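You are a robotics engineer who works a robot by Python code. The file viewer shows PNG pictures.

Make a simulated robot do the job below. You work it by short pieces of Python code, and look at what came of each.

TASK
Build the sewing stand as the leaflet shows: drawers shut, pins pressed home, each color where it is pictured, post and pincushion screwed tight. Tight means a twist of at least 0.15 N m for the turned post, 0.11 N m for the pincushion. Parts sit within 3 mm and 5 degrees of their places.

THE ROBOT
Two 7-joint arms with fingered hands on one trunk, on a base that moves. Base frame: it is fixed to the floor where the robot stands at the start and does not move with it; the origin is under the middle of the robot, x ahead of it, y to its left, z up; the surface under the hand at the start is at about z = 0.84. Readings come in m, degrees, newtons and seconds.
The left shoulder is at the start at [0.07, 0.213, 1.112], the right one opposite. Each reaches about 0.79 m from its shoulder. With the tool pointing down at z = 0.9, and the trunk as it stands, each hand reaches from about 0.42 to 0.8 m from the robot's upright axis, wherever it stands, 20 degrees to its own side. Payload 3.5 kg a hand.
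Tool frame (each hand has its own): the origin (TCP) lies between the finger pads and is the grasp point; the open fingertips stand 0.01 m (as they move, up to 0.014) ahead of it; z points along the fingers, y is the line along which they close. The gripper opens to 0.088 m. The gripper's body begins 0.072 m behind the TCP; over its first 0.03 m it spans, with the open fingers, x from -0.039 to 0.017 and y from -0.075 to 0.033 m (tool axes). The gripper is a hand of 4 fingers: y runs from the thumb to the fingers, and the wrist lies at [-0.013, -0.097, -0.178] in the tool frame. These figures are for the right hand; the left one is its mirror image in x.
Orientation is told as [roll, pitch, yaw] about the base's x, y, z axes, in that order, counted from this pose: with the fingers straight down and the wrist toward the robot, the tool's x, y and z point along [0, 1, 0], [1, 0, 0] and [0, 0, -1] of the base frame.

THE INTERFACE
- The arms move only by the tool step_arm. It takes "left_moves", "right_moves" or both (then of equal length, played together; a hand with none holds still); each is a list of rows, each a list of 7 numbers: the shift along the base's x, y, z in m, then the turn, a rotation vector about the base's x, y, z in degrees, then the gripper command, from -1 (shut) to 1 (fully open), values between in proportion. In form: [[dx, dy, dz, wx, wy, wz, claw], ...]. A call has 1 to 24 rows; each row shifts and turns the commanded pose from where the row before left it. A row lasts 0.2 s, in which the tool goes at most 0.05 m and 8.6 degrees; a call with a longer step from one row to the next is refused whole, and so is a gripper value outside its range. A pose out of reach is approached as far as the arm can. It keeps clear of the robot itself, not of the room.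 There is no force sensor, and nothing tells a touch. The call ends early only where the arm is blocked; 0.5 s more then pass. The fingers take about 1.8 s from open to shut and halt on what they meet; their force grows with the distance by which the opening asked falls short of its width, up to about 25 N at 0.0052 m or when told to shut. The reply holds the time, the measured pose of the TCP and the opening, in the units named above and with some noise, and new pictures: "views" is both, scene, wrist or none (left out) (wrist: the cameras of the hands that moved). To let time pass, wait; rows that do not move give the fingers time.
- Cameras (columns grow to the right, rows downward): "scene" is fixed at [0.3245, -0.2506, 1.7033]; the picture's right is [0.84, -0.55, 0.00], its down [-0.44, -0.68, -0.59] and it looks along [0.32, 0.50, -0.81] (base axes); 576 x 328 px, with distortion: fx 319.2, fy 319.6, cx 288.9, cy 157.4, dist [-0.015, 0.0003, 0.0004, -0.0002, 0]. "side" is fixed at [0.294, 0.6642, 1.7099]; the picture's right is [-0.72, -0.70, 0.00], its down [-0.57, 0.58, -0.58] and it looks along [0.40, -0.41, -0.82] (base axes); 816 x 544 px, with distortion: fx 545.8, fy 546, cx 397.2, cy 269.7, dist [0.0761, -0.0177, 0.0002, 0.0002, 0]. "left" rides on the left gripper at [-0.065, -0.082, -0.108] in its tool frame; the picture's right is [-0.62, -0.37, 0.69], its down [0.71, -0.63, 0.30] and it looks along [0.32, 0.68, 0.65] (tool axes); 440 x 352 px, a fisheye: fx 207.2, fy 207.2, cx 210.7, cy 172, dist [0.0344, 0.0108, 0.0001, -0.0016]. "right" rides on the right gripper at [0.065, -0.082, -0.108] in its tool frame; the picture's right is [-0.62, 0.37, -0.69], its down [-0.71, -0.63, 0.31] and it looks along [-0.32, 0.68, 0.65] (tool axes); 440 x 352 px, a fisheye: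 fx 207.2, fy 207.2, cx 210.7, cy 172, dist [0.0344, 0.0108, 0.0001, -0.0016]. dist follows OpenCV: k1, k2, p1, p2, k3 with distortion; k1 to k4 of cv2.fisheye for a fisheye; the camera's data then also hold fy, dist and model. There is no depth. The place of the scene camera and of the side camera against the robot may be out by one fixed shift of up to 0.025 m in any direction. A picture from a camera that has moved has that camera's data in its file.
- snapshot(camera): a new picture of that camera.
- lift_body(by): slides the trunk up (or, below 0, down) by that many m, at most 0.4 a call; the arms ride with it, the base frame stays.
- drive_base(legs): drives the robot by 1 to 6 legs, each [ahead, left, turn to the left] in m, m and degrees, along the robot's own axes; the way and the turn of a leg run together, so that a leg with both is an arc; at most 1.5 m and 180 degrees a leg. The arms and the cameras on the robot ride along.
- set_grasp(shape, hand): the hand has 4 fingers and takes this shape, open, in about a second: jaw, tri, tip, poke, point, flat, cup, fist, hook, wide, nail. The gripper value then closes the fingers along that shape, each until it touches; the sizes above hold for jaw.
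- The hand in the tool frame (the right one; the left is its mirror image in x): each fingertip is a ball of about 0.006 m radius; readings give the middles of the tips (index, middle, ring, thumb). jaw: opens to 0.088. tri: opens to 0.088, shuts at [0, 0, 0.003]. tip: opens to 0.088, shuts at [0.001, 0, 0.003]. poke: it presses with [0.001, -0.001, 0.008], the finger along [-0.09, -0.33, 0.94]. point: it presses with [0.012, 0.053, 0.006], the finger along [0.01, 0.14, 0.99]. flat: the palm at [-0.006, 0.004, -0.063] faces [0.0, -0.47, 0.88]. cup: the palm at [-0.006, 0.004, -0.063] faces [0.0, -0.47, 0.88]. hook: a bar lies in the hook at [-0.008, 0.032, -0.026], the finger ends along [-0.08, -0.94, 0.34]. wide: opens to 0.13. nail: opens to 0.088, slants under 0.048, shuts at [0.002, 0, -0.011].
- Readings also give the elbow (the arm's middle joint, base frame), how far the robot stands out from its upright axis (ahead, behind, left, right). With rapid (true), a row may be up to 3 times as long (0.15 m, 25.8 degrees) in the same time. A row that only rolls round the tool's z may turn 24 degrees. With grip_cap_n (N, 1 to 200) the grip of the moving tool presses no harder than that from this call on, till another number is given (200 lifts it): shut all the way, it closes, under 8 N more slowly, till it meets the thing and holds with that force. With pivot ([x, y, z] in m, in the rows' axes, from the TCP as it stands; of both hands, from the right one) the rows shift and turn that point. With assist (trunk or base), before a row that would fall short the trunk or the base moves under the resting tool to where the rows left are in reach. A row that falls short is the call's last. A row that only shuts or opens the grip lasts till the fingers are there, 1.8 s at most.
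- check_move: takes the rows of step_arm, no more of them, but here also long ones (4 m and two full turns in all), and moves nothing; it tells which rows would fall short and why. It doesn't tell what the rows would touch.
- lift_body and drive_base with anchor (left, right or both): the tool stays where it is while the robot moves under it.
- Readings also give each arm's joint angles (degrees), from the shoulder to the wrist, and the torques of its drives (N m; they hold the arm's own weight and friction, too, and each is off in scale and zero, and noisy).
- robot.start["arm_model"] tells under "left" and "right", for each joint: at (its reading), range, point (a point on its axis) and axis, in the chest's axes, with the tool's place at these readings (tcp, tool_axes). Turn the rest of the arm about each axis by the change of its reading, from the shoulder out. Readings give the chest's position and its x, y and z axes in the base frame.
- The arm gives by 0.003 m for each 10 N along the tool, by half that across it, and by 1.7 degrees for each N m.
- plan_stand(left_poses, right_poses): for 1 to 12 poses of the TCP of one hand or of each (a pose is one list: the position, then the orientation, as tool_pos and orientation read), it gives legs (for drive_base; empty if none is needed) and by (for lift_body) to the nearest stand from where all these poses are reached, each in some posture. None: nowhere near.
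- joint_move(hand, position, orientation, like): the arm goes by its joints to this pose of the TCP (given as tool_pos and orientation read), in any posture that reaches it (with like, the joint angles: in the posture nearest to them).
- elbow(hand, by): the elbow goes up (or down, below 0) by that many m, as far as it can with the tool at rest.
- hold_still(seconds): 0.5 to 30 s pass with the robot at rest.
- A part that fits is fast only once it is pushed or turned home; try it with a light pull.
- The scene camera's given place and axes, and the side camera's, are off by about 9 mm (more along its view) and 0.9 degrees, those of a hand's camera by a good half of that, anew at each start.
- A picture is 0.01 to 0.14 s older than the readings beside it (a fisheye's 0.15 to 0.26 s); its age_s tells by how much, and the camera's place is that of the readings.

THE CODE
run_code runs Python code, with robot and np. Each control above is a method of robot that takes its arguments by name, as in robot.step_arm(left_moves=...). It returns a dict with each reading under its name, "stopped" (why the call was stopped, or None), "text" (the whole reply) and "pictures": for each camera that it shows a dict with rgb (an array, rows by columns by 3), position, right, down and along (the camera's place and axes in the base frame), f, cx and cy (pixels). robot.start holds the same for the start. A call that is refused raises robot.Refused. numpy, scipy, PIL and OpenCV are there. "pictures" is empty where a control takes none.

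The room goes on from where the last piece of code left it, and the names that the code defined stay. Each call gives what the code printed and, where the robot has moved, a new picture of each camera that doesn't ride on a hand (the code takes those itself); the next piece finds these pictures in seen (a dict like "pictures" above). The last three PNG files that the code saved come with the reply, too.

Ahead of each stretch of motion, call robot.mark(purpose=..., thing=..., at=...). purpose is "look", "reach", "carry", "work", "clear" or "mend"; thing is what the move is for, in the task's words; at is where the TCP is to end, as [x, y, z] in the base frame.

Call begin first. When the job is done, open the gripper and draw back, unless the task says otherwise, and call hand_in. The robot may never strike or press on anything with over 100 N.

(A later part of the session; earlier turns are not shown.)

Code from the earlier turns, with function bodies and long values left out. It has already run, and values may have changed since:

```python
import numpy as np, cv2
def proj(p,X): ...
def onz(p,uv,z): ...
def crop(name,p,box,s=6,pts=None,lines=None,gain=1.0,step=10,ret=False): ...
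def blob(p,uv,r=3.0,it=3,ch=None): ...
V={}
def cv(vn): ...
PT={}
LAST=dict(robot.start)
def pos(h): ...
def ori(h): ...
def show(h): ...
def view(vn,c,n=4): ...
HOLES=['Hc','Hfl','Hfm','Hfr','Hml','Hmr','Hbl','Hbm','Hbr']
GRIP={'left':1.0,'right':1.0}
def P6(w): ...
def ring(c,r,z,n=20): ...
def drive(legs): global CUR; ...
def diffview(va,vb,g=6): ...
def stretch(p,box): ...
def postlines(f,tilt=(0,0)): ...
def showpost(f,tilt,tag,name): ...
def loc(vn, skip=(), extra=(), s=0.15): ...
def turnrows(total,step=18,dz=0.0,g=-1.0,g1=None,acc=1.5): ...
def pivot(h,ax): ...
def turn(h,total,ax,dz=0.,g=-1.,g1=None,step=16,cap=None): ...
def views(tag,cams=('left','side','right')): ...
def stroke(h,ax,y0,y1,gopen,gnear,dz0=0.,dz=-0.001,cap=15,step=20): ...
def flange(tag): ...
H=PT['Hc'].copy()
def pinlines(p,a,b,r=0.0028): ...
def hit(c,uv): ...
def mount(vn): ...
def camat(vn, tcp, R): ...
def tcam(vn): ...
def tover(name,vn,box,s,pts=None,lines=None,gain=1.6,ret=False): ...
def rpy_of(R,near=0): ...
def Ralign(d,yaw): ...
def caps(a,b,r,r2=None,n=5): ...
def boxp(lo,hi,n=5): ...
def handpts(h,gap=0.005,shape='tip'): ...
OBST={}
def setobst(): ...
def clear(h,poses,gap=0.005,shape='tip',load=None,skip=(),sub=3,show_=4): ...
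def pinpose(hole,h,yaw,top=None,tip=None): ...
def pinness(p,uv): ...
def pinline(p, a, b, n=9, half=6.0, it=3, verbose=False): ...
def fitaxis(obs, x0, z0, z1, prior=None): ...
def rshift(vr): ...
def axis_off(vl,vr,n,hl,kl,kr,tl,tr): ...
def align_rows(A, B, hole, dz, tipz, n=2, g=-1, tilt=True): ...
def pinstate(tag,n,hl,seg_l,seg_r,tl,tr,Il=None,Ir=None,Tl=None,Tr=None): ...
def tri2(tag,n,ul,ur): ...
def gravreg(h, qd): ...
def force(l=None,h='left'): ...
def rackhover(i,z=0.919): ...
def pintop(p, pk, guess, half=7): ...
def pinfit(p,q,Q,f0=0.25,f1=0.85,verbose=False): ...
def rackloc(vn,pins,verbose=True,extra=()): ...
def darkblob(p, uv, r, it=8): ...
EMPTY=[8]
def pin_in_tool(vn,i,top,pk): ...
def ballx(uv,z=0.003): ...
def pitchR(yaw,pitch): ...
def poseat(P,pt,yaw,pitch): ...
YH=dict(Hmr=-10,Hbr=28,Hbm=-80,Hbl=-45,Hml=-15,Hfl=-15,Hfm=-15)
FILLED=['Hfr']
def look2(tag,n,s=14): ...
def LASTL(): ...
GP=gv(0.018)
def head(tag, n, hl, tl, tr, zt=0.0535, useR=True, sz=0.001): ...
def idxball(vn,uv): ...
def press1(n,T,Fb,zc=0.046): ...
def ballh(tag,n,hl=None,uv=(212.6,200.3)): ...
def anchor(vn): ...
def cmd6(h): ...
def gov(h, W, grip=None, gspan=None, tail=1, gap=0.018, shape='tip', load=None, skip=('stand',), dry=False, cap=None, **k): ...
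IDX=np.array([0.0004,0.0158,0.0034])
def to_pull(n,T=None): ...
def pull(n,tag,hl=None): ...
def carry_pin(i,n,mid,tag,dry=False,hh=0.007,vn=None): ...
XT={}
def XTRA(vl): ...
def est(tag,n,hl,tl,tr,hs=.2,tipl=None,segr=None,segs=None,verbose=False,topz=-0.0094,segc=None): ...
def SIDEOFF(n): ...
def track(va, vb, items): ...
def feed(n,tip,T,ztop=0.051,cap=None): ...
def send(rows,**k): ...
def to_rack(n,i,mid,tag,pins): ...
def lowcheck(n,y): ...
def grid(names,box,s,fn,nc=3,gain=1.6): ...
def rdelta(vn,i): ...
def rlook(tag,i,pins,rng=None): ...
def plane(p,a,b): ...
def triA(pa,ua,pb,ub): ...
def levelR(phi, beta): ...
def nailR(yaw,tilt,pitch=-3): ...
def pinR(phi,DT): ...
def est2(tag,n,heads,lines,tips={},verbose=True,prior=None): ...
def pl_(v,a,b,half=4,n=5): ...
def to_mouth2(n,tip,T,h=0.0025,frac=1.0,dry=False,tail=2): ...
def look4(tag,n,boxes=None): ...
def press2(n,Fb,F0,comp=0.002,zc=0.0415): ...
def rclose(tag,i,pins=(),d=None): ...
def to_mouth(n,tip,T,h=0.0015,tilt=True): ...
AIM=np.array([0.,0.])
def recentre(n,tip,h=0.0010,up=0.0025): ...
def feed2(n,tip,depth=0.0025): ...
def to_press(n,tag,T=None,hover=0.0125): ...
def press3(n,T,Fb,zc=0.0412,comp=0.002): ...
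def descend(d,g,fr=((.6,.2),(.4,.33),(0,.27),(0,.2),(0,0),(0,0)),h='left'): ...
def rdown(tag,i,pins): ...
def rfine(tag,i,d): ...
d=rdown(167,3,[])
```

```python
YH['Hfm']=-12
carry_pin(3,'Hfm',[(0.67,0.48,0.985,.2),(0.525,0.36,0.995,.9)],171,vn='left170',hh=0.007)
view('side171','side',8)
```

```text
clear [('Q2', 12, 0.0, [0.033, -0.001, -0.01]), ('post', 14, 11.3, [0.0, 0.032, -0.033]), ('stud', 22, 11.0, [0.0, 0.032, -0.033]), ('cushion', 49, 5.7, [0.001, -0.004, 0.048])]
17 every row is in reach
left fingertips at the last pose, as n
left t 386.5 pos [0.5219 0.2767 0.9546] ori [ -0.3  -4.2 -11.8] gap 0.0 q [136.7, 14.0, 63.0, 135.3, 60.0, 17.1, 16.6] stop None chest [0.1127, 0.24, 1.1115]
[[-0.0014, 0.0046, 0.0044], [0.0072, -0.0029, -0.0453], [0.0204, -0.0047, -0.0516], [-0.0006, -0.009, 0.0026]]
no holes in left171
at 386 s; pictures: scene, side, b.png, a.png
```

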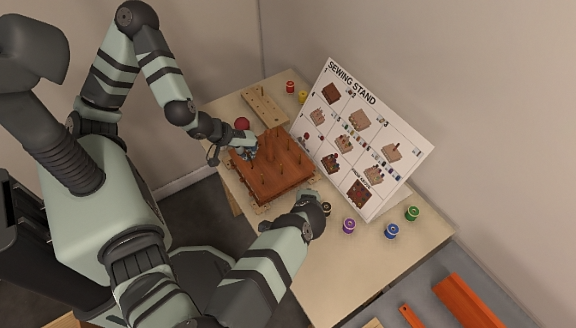

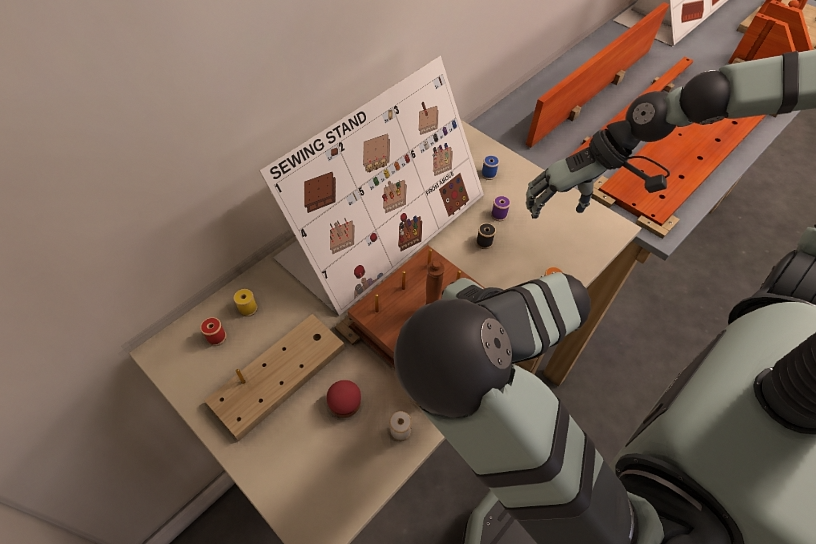

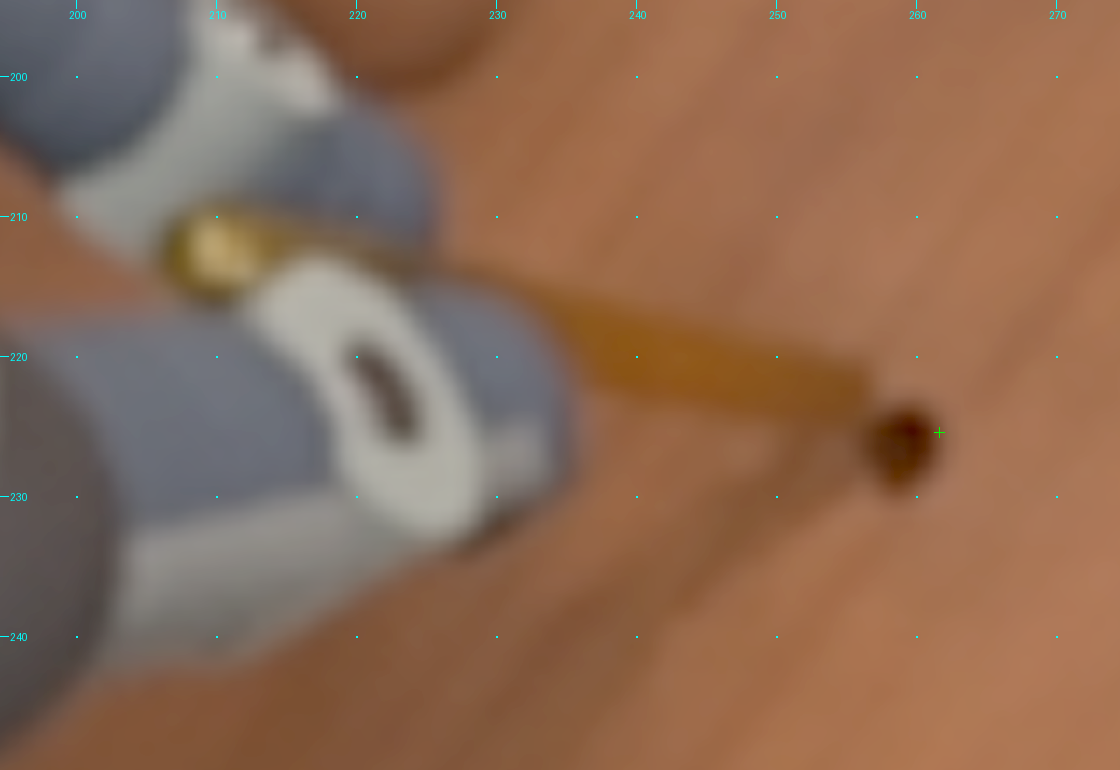

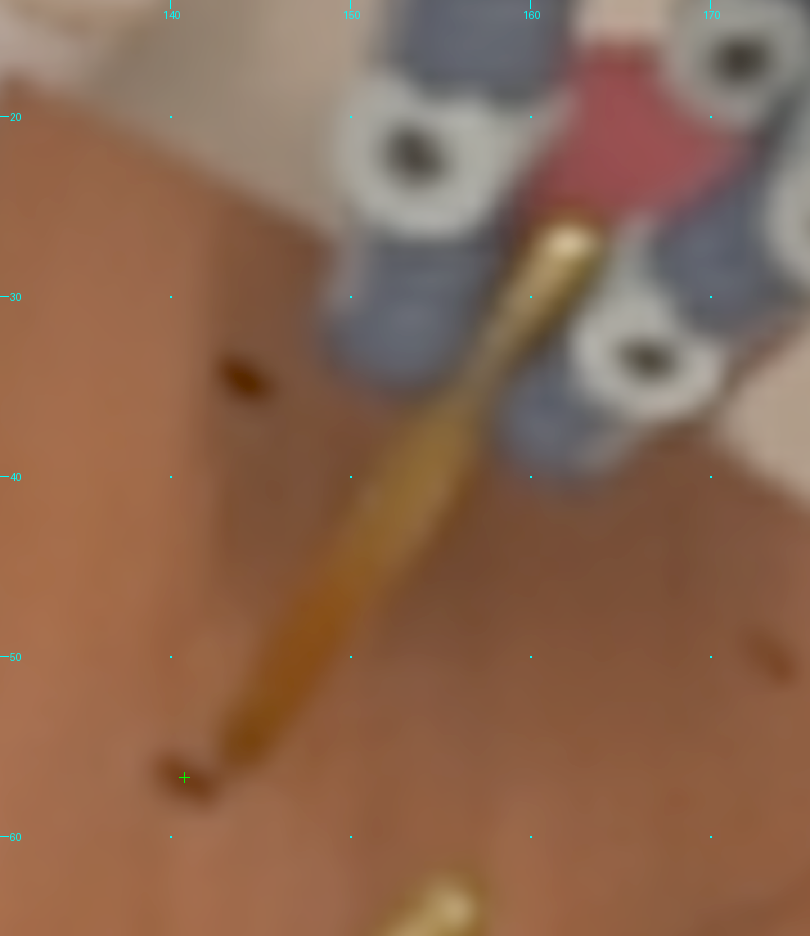

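```python
hl=blob(V['left171'],np.array([259,226.3]),4,it=6,ch=0);print(hl)
T,tip=est(171,'Hfm',(259.0,226.4),(209.7,213.0),(162.0,27.2),segr=((145.8,52),(153,41)),tipl=(254.8,222.6),verbose=True,topz=-0.0088)
crop('c.png',cv('left171'),(120,60,400,300),4,gain=1.4,pts=list(proj(cv('left171'),[PT[n] for n in HOLES])))
if tip[2]-H[2]>0.004 and np.linalg.norm((tip-PT['Hfm'])[:2])<0.006:
    to_mouth('Hfm',tip,T,h=0.0025);look2(172,'Hfm')
```

```text
[258.3917 226.2573]
loc left171 1 holes [ 2.2 -0.8 -0.2] [ 0.02  0.04 -0.01] max res px 0.04
line [237.43 219.24] [250.24 221.93] res [-0.13  0.03  0.04  0.09  0.03 -0.02  0.    0.03 -0.08] width [6.4 6.2 6.2 6.3 5.8 5.7 5.9 5.8 5.6]
line [145.76  51.97] [153.16  41.1 ] res [ 0.12  0.01 -0.06 -0.1  -0.09  0.04 -0.02  0.07  0.03] width [3.5 3.9 3.8 3.8 3.6 4.  3.9 3.4 3.5]
top [-1.6  1.1 63.7] tip [ 2.35 -1.05  5.89] sd [0.32 0.24 0.43] tilt 4.4 pinch [-1.2 -2.3  3. ] topz -10.3 maxres 1.7 tip px [254.7 222.8] hole px [259.1 226.4]
left t 388.0 pos [0.5223 0.2773 0.9493] ori [  1.3  -0.1 -11.9] gap 0.0 q [136.0, 13.3, 62.9, 131.9, 59.6, 11.9, 13.2] stop None chest [0.1128, 0.24, 1.1115]
[ 0.9 -0.7 -3.4] [ 2.1  3.9 -0. ] [-0.1  0.1  0.4]
no holes in left172
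at 388 s; pictures: scene, side, c.png, b.png, a.png
```

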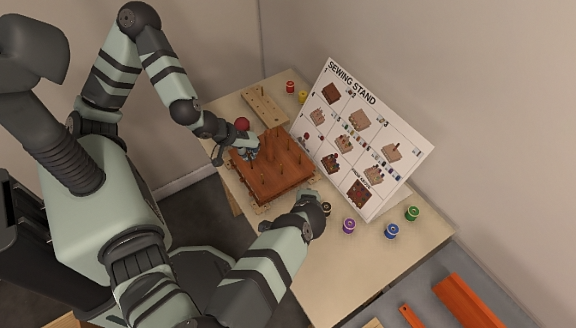

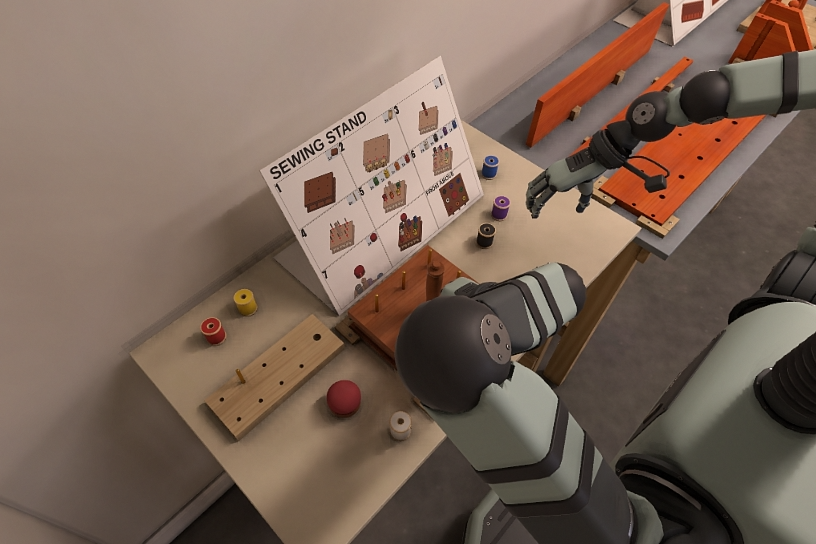

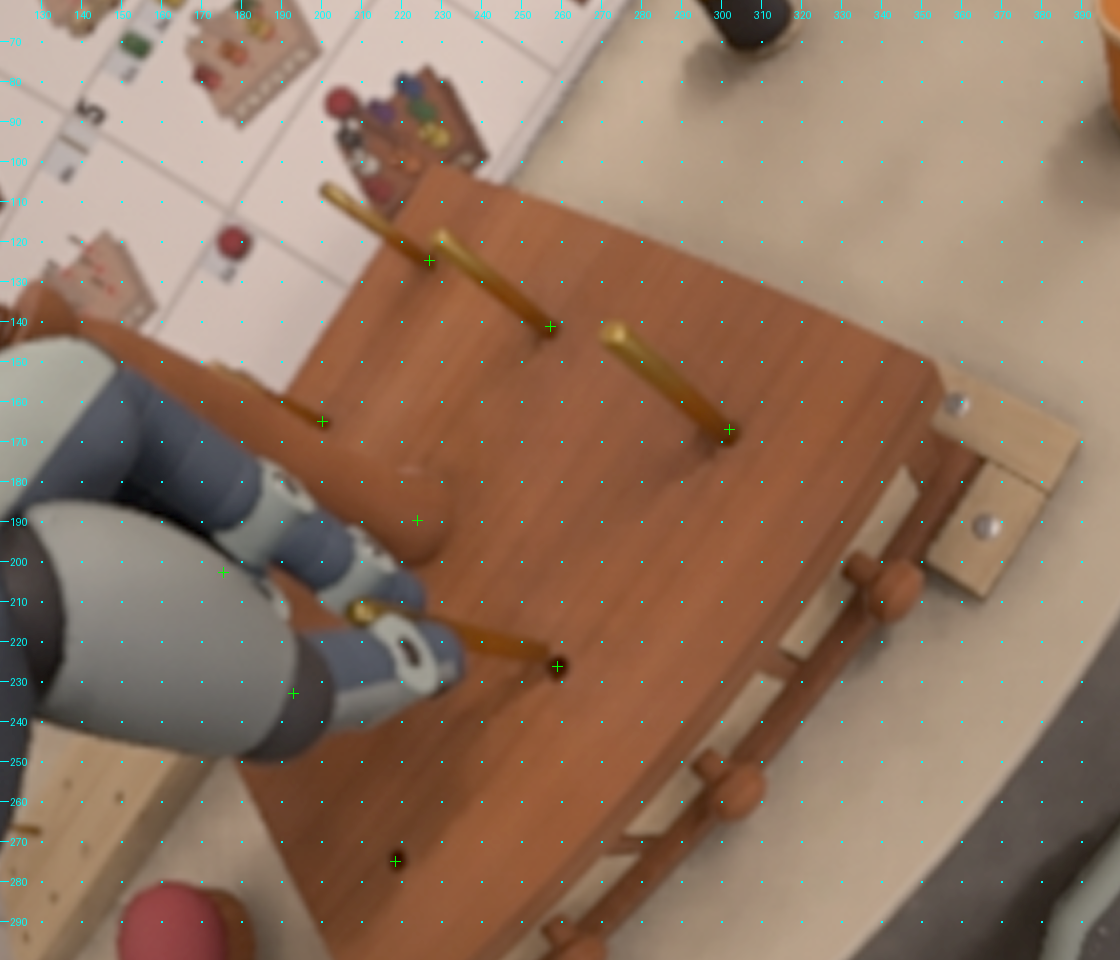

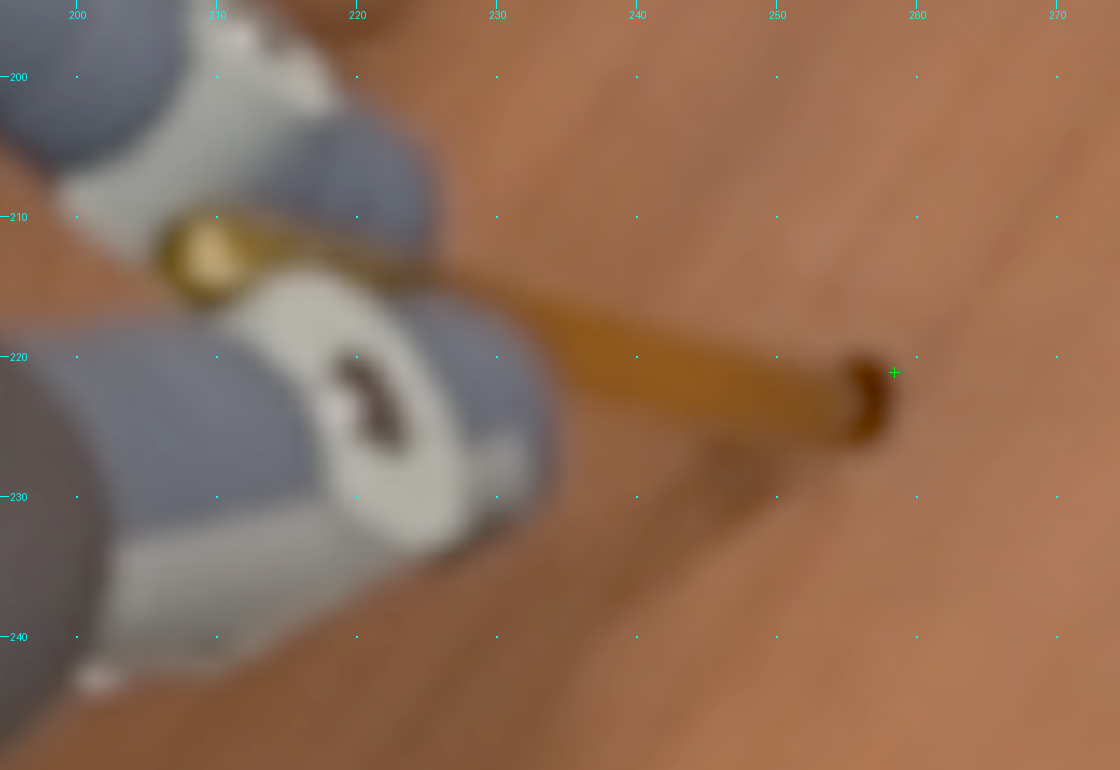

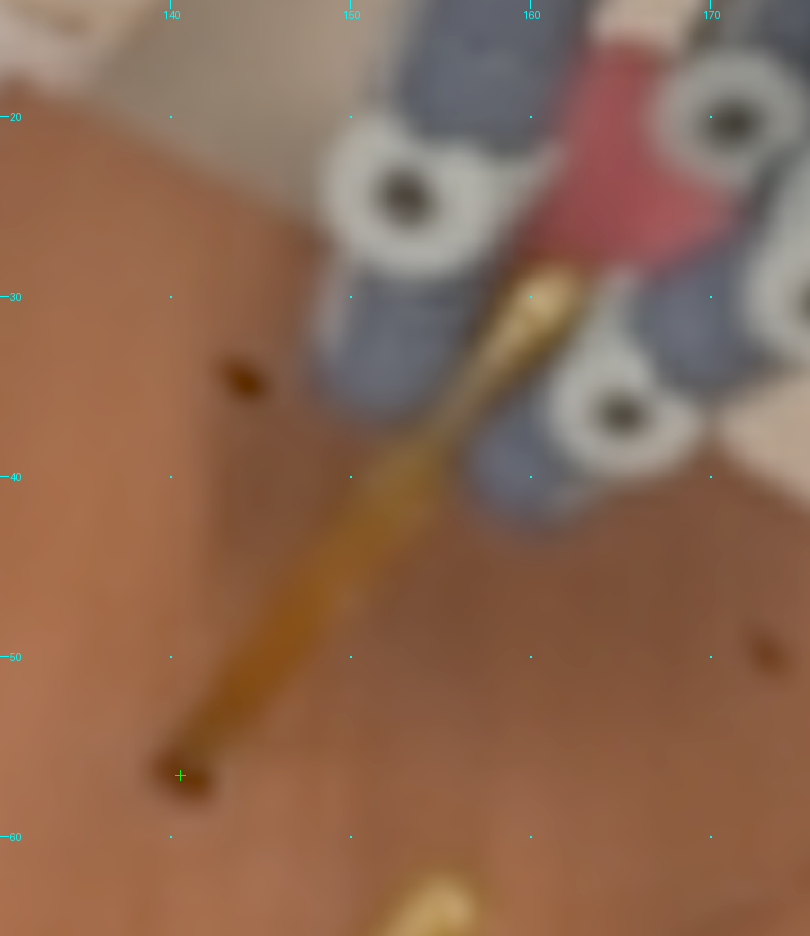

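```python
def addhole(vn,n,guess=None,s=.25):
    p=cv(vn);uv=proj(p,PT[n])[0] if guess is None else np.array(guess,float);b=darkblob(p,uv,4.0);print(n,uv.round(1),b.round(1));XT.setdefault(vn,[]).append((PT[n],b,s))
XT['left172']=[];loc('left172',skip=('Hc','Hfm',*FILLED),extra=[(PT['Hfm'],np.array([255.6,223.2]),.2)]);addhole('left172','Hfl')
T,tip=est(172,'Hfm',(255.6,223.2),(209.4,213.1),(160.9,30.1),segr=((143.3,52.3),(151,42.5)),verbose=True,topz=-0.0095)
```

```text
loc left172 1 holes [ 2.4 -1.7 -0. ] [ 0.03  0.04 -0.02] max res px 0.04
Hfl [216.9 272.6] [217.1 271.6]
loc left172 2 holes [ 2.1 -1.9 -1.3] [ 0.    0.03 -0.04] max res px 0.27
line [237.3  219.99] [250.88 223.1 ] res [-0.05 -0.    0.    0.02  0.14 -0.08 -0.03  0.02 -0.02] width [6.2 6.1 5.9 6.1 6.  5.6 5.6 5.4 5.1]
line [143.49  52.45] [151.13  42.6 ] res [ 0.04 -0.05  0.09  0.07 -0.05 -0.2  -0.04  0.07  0.08] width [3.2 3.5 3.6 3.7 3.6 3.6 3.8 4.2 4. ]
top [-0.2 -0.2 59.9] tip [0.34 1.4  1.95] sd [0.46 0.31 0.47] tilt 1.7 pinch [-0.1 -1.7  3. ] topz -10.0 maxres 1.1 tip px [253.4 223.7] hole px [255.6 222.9]
at 388 s; pictures: none, as the robot has not moved
```

```python
anchor('left172');robot.mark(purpose='work',thing='pin',at=[round(float(v),3) for v in PT['Hfm']+[0,0,0.043]])
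send({'left':[[-0.0003,-0.0012,-0.0013,0,0,0,-1],[0,0,-0.0027,0,0,0,-1]]+[[0,0,0,0,0,0,-1]]*2});show('left');print(LAST['left_fingertips'],force()[0])
look2(173,'Hfm')
```

```text
left t 388.9 pos [0.5224 0.2735 0.947 ] ori [  1.3  -0.1 -11.9] gap 0.0 q [135.6, 12.7, 62.7, 131.8, 59.5, 12.5, 13.6] stop None chest [0.1127, 0.24, 1.1115]
[[-0.0014, 0.0046, 0.0044], [0.0072, -0.0029, -0.0453], [0.0204, -0.0047, -0.0516], [0.0001, -0.0079, 0.0033]] [ 0.4 -0.3 -0.1]
loc left173 1 holes [ 1.9  0.8 -0.4] [-0.03  0.03 -0.02] max res px 0.03
at 389 s; pictures: scene, side, b.png, a.png
```

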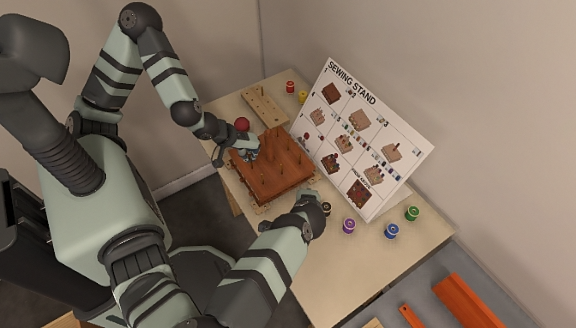

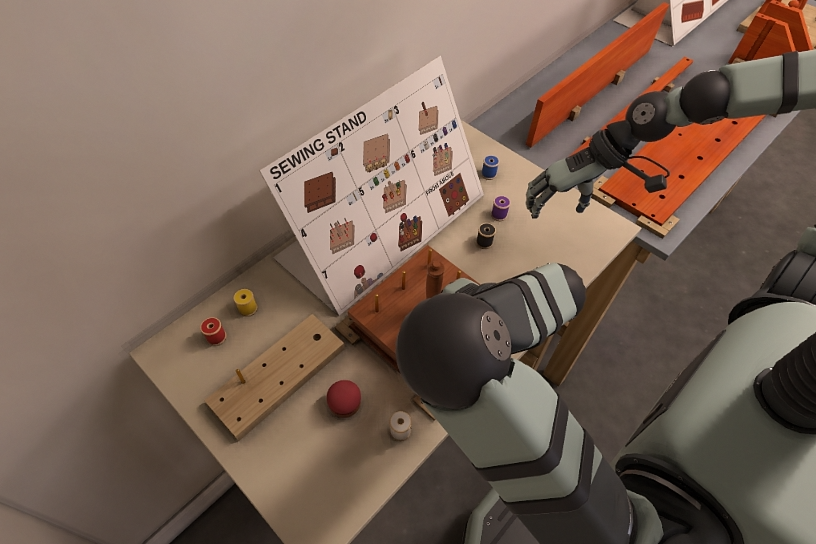

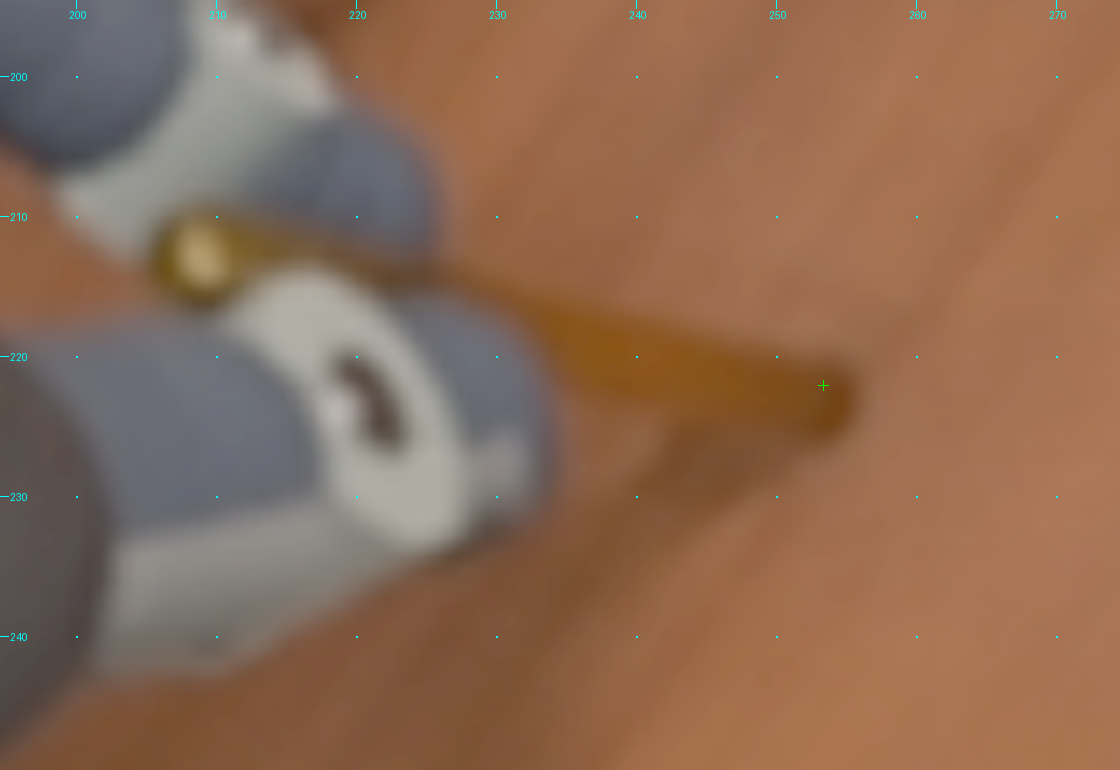

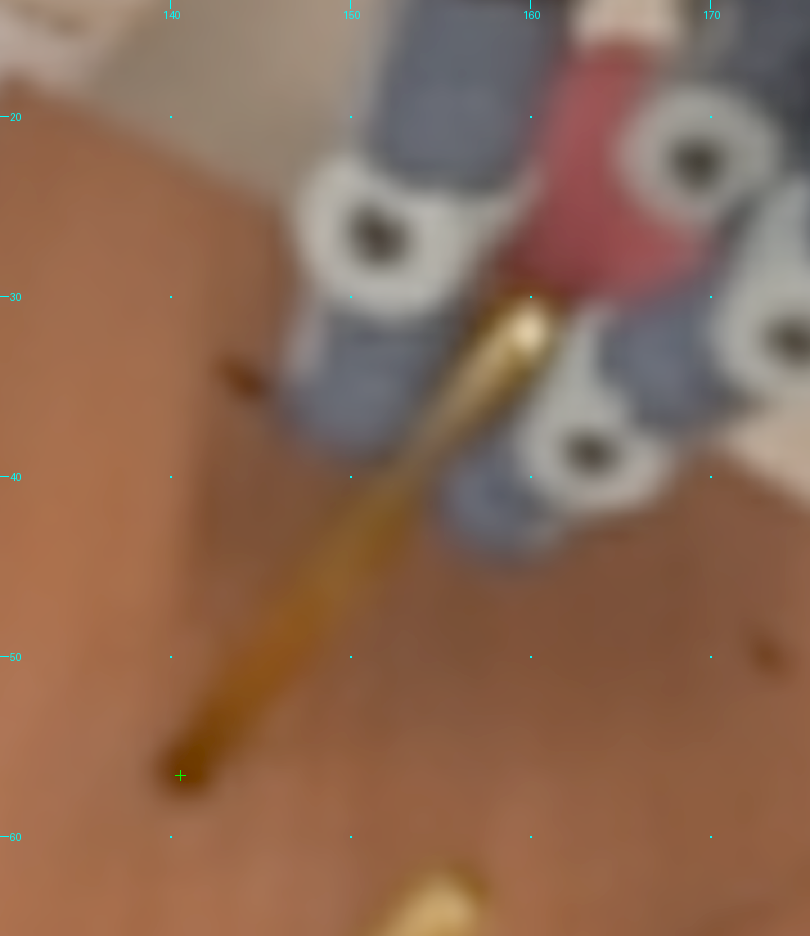

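```python
XT['left173']=[];loc('left173',skip=('Hc','Hfm',*FILLED),extra=[(PT['Hfm'],np.array([253.1,223.1]),.2)]);addhole('left173','Hfl')
T,tip=est(173,'Hfm',(253.1,223.1),(209.1,213.1),(159.4,32.0),segr=((143.2,52.6),(150,44)),verbose=True,topz=-0.0098)
if tip[2]-H[2]<-0.0005 and np.linalg.norm((tip-PT['Hfm'])[:2])<0.001:
    anchor('left173');b=(PT['Hfm']-T)[:2]*0.7;dz=H[2]+0.0512-T[2]
    send({'left':[[float(b[0]),float(b[1]),float(dz/2),0,0,0,-1],[0,0,float(dz/2),0,0,0,-1]]+[[0,0,0,0,0,0,-1]]*2});show('left');F=force()[0];print(LAST['left_fingertips'],F)
    look2(174,'Hfm')
```

```text
loc left173 2 holes [ 1.8 -0.2 -2.1] [-0.04  0.03 -0.06] max res px 0.24
Hfl [214.4 272.3] [214.3 272.1]
loc left173 3 holes [ 1.8 -0.2 -2.2] [-0.04  0.03 -0.06] max res px 0.27
line [237.42 219.7 ] [248.46 222.08] res [ 0.07 -0.02 -0.02 -0.01 -0.04 -0.08  0.06  0.07 -0.03] width [6.2 6.1 6.5 6.3 5.8 5.7 5.7 5.5 5.5]
line [143.41  52.77] [150.25  44.19] res [ 0.05 -0.09 -0.01  0.09  0.03 -0.04 -0.1   0.03  0.04] width [3.7 3.7 3.5 3.7 3.9 3.9 4.  4.2 4.1]
top [-0.2 -0.5 56.3] tip [ 0.42  0.58 -1.7 ] sd [0.5  0.34 0.46] tilt 1.2 pinch [ 0.2 -0.9  3. ] topz -9.9 maxres 1.0 tip px [253.4 223.2] hole px [253.  222.7]
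left t 389.8 pos [0.524  0.2753 0.9416] ori [  1.3  -0.2 -11.8] gap 0.0 q [134.9, 12.5, 62.2, 131.8, 59.3, 13.5, 13.6] stop None chest [0.1124, 0.2399, 1.1115]
[[-0.0014, 0.0046, 0.0044], [0.0072, -0.0029, -0.0453], [0.0204, -0.0047, -0.0516], [0.0001, -0.0079, 0.0033]] [ 0.6 -0.3  3.2]
loc left174 1 holes [ 1.5 -0.4  0.2] [ 0.01  0.03 -0.02] max res px 0.03
at 390 s; pictures: scene, side, b.png, a.png
```

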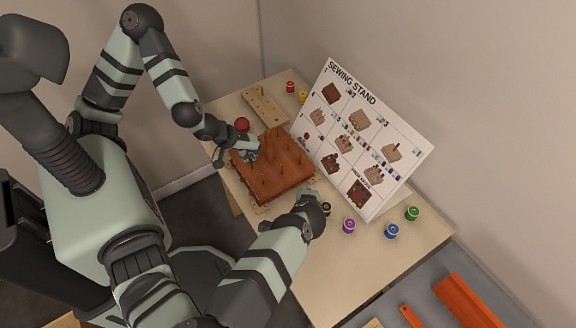

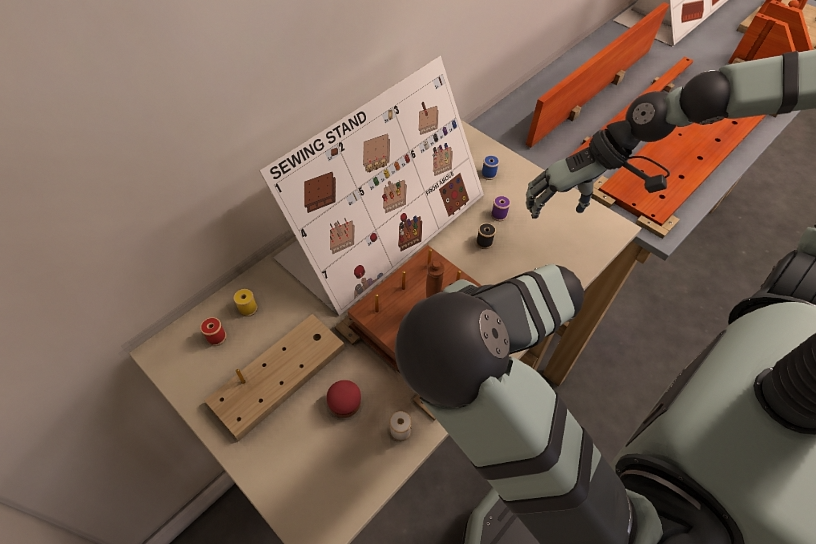

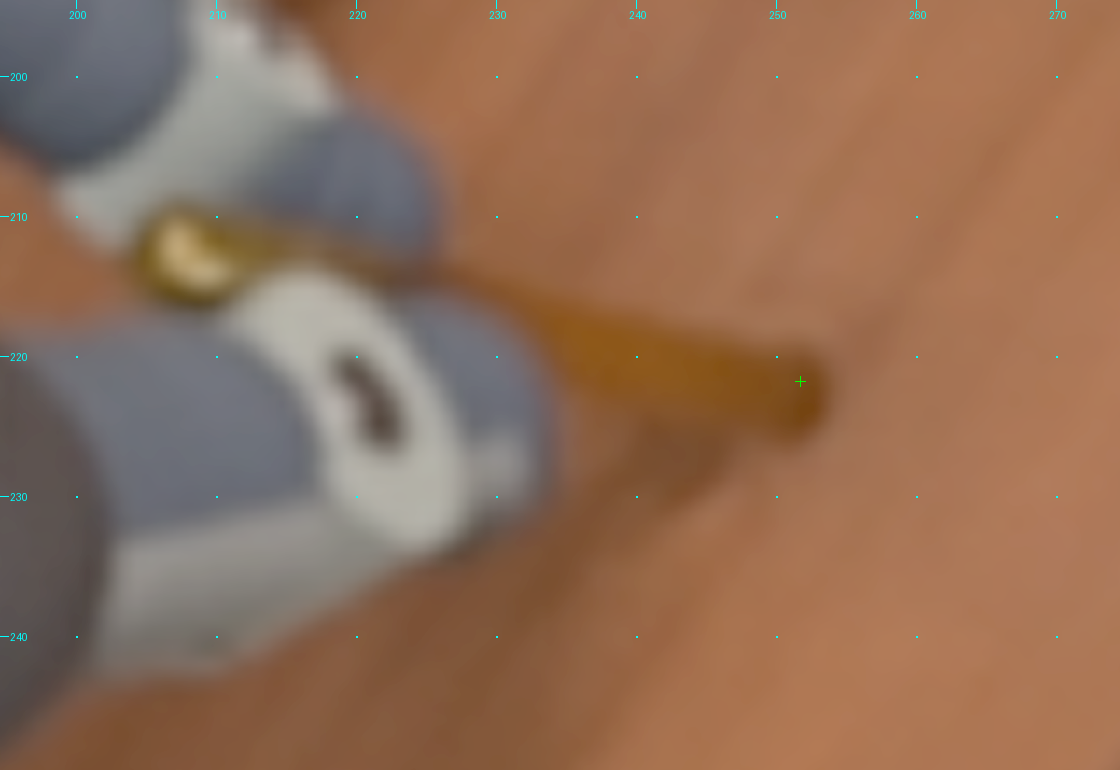

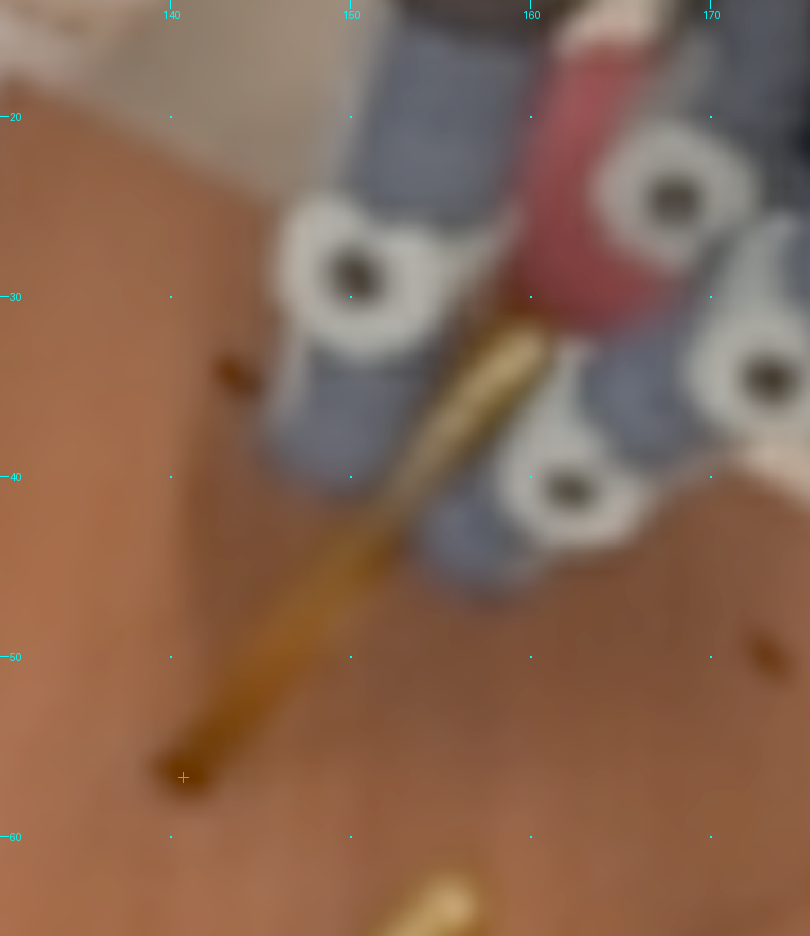

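```python
import inspect
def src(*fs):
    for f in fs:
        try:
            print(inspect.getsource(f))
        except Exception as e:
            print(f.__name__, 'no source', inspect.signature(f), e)
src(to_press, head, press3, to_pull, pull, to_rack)
print(pos('left'), ori('left'))
```

```text
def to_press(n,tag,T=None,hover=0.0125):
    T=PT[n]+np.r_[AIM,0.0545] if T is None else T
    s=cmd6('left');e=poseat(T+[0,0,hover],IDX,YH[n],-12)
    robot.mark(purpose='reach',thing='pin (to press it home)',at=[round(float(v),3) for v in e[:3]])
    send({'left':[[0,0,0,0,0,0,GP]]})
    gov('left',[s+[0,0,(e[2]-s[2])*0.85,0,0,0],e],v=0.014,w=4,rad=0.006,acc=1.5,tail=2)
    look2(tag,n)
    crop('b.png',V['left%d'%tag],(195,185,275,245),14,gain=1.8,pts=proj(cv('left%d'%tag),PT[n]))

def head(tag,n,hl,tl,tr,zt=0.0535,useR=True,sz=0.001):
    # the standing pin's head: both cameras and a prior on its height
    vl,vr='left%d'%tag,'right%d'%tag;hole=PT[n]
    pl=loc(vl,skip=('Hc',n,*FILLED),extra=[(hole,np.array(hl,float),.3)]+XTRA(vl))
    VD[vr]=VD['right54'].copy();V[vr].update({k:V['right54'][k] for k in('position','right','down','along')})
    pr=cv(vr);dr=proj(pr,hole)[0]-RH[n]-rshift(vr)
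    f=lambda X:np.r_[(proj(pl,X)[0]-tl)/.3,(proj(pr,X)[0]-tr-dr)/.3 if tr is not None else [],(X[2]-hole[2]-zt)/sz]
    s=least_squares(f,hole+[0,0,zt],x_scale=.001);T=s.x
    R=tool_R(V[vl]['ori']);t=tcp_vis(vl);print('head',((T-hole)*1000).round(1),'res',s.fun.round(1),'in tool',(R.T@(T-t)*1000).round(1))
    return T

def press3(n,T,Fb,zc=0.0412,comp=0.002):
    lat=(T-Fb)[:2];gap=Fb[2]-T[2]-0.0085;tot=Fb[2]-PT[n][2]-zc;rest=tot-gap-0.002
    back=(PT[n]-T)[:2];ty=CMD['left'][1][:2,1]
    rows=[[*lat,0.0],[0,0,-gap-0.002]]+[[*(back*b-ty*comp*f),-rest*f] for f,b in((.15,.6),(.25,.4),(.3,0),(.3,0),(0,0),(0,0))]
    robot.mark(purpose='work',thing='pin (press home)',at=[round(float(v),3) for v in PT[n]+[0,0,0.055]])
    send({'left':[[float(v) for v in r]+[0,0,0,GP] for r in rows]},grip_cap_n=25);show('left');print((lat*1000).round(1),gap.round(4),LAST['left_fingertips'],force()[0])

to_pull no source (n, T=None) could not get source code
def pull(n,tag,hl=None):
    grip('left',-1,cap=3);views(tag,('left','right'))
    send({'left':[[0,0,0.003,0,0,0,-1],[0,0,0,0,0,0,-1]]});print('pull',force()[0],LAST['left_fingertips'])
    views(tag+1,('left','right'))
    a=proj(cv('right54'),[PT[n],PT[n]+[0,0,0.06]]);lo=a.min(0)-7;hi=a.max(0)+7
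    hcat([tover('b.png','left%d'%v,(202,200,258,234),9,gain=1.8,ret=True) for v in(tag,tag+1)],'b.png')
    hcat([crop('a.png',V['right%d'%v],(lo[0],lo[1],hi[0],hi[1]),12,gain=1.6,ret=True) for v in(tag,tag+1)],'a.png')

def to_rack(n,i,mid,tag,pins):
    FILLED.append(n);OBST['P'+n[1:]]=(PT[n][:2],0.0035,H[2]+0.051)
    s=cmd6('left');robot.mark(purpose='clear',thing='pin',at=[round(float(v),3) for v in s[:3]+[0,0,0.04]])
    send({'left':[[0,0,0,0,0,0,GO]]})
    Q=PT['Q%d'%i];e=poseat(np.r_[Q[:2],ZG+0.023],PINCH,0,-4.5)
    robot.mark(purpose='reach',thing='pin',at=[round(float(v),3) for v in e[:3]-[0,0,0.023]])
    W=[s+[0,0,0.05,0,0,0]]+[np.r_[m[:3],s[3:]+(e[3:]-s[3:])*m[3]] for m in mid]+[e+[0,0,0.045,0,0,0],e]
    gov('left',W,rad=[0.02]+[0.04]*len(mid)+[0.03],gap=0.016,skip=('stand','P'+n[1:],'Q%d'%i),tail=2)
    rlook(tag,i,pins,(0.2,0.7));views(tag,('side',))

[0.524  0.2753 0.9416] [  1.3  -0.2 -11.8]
at 390 s; pictures: none, as the robot has not moved
```

```python
n='Hfm'
s=cmd6('left');T=PT[n]+np.r_[AIM,0.0545];e=poseat(T+[0,0,0.0125],IDX,YH[n],-12)
print(s.round(4),e.round(4))
gov('left',[s+[0,0,(e[2]-s[2])*0.85,0,0,0],e,e-[0,0,0.026,0,0,0]],v=0.014,w=4,rad=0.006,acc=1.5,tail=2,dry=True)
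print(LAST['text'])
```

```text
[  0.5204   0.2736   0.942    1.3     -0.1    -11.9   ] [  0.5036   0.277    0.9677  -0.     -12.     -12.    ]
clear [('post', 10, 0.0, [0.0, 0.035, -0.033]), ('stud', 17, 0.0, [0.0, 0.035, -0.033]), ('Pfr', 51, 8.0, [0.0, 0.029, -0.01]), ('Pmr', 56, 0.0, [0.0, 0.032, -0.022])]
8 every row is in reach
left fingertips at the last pose, as now bent (base frame): [[0.511, 0.276, 0.938], [0.495, 0.288, 0.984], [0.495, 0.302, 0.99], [0.497, 0.28, 0.936]]
time: 389.8
left_tool_pos: [0.524, 0.2753, 0.9416]
left_orientation: [1.3, -0.2, -11.8]
left_finger_gap: 0.0
left_shape: tip
left_fingertips: [[-0.0014, 0.0046, 0.0044], [0.0072, -0.0029, -0.0453], [0.0204, -0.0047, -0.0516], [0.0001, -0.0079, 0.0033]]
left_joint angles: [134.9, 12.5, 62.2, 131.8, 59.3, 13.5, 13.6]
left_joint torques: [7.98, 0.73, 3.59, -1.32, 0.16, 0.01, 0.01]
left_elbow: [0.3966, 0.4904, 1.3106]
right_tool_pos: [0.5323, 0.0225, 1.0001]
right_orientation: [-0.2, -0.1, 50.1]
right_finger_gap: 0.0654
right_shape: jaw
right_fingertips: [[0.0058, 0.0389, 0.003], [-0.0087, 0.0394, 0.0027], [-0.024, 0.0391, 0.0004], [0.0001, -0.04, 0.002]]
right_joint angles: [169.4, 45.6, 9.5, 126.4, 17.0, -21.9, -67.8]
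right_joint torques: [7.25, -6.03, 3.29, -2.32, -0.44, 0.3, 0.02]
right_elbow: [0.2444, -0.1792, 1.3135]
left joints allow a turn about the tool's z of: [180.0, -70.0]
trunk travel left (down, up): [-0.675, 0.165]
robot x, y, heading: [0.1114, 0.2429, -0.1]
stands out: [0.482, 0.265, 0.326, 0.499]
chest position: [0.1124, 0.2399, 1.1115]
chest axes: [[1.0, -0.0018, -0.0021], [0.0018, 1.0, 0.001], [0.0021, -0.001, 1.0]]
at 390 s; pictures: scene, side
```

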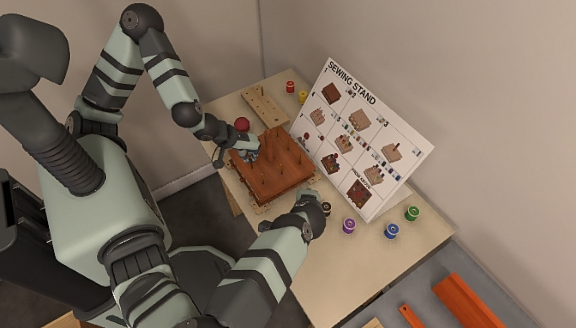

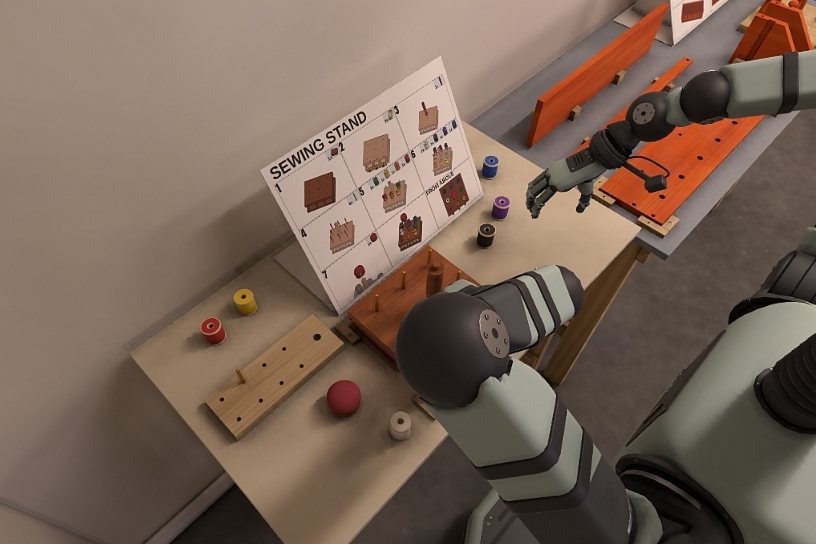

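```python
to_press('Hfm',175)
vn='left175';print(proj(cv(vn),[PT['Hfm'],PT['Hfm']+[0,0,0.0545],PT['Hfl']]).round(1), proj(cv('right54'),[PT['Hfm']+[0,0,0.0545]]).round(1))
```

```text
clear [('post', 10, 0.0, [0.0, 0.035, -0.033]), ('stud', 17, 0.0, [0.0, 0.035, -0.033]), ('Pfr', 52, 0.0, [0.0, 0.022, -0.004]), ('Pmr', 56, 0.0, [0.0, 0.032, -0.022])]
left t 393.3 pos [0.5058 0.2789 0.9677] ori [ -0.2 -12.1 -11.8] gap 0.0188 q [141.7, 8.8, 63.6, 143.9, 64.1, 24.6, 31.1] stop None chest [0.1127, 0.24, 1.1115]
loc left175 1 holes [ 1.6 -1.5  0.5] [ 0.04  0.03 -0.02] max res px 0.03
[[263.6 223.5]
 [224.5 204.8]
 [224.1 269.7]] [[159.   33.1]]
at 393 s; pictures: scene, side, a.png, b.png
```

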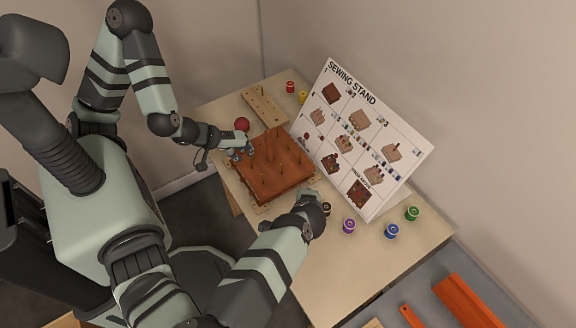

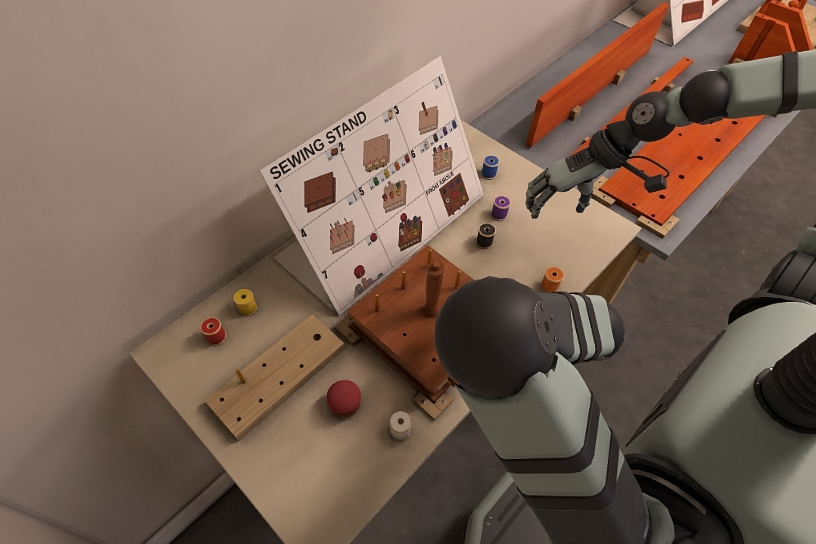

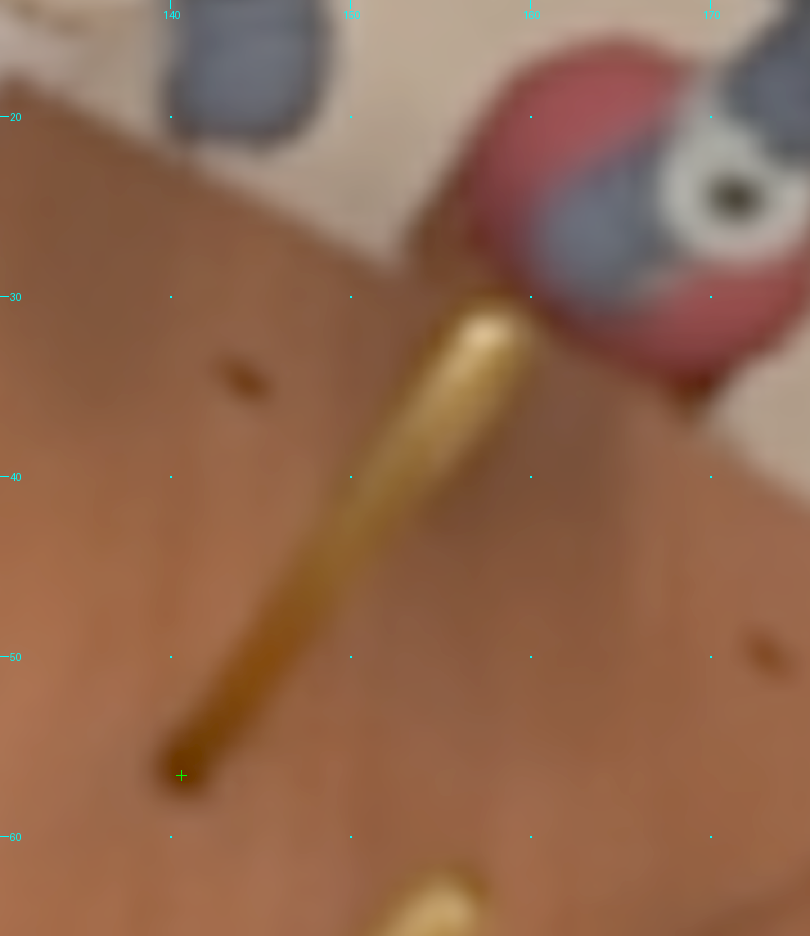

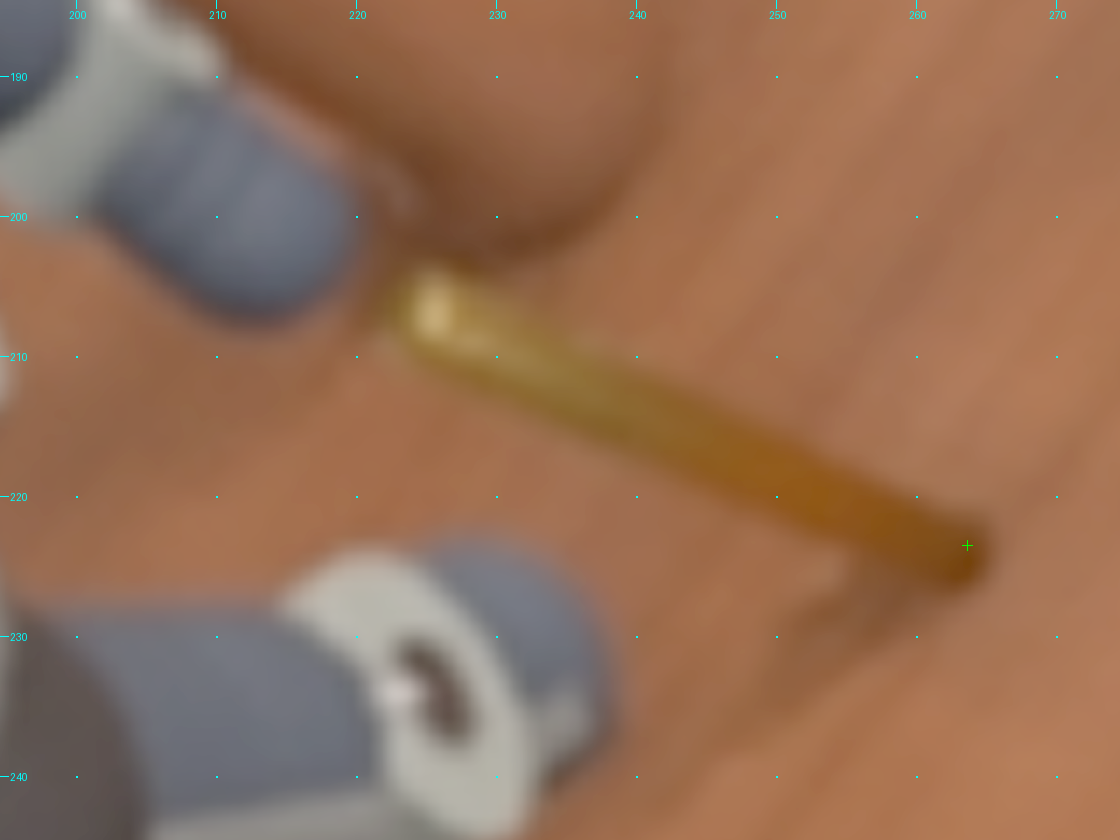

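```python
vn='left175';addhole(vn,'Hfl')
T=head(175,'Hfm',(263.0,224.0),(225.8,206.7),(157.7,32.8),zt=0.0545)
anchor(vn);Fb=idxball(vn,(212.7,200.6));print(((Fb-PT['Hfm'])*1000).round(1),LAST['left_fingertips'])
```

```text
Hfl [224.1 269.7] [224.  269.8]
loc left175 3 holes [ 1.6 -2.1 -0.5] [ 0.03  0.03 -0.01] max res px 0.16
head [-1.7  0.  53.7] res [ 0.4  0.   0.7 -0.7 -0.8] in tool [-1.3 10.4 15.6]
[ 0.9  1.3 66.6] [[-0.0003, 0.0149, 0.0031], [0.0059, -0.0035, -0.0405], [0.0209, -0.0061, -0.0465], [0.0002, -0.0162, 0.0029]]
at 393 s; pictures: none, as the robot has not moved
```

```python
press3('Hfm',T,Fb)
look2(176,'Hfm');addhole('left176','Hfl');ballh(176,'Hfm',None,(211.8,200))
```

```text
left t 395.4 pos [0.5042 0.2746 0.9409] ori [ -0.3 -12.3 -11.8] gap 0.0192 q [135.6, 5.4, 63.3, 144.1, 68.7, 30.0, 35.7] stop None chest [0.1129, 0.2384, 1.1112]
[-2.6 -1.3] 0.0044 [[-0.0009, 0.0143, 0.0038], [0.0059, -0.0035, -0.0405], [0.0209, -0.0061, -0.0465], [0.0002, -0.0162, 0.0029]] [-0.  -3.3  1.8]
loc left176 1 holes [ 1.1 -0.1  0.1] [ 0.    0.02 -0.01] max res px 0.02
Hfl [203.4 266.7] [203.3 266.7]
fingertip [ 0.2 -1.3 41.2]
at 395 s; pictures: scene, side, b.png, a.png
```

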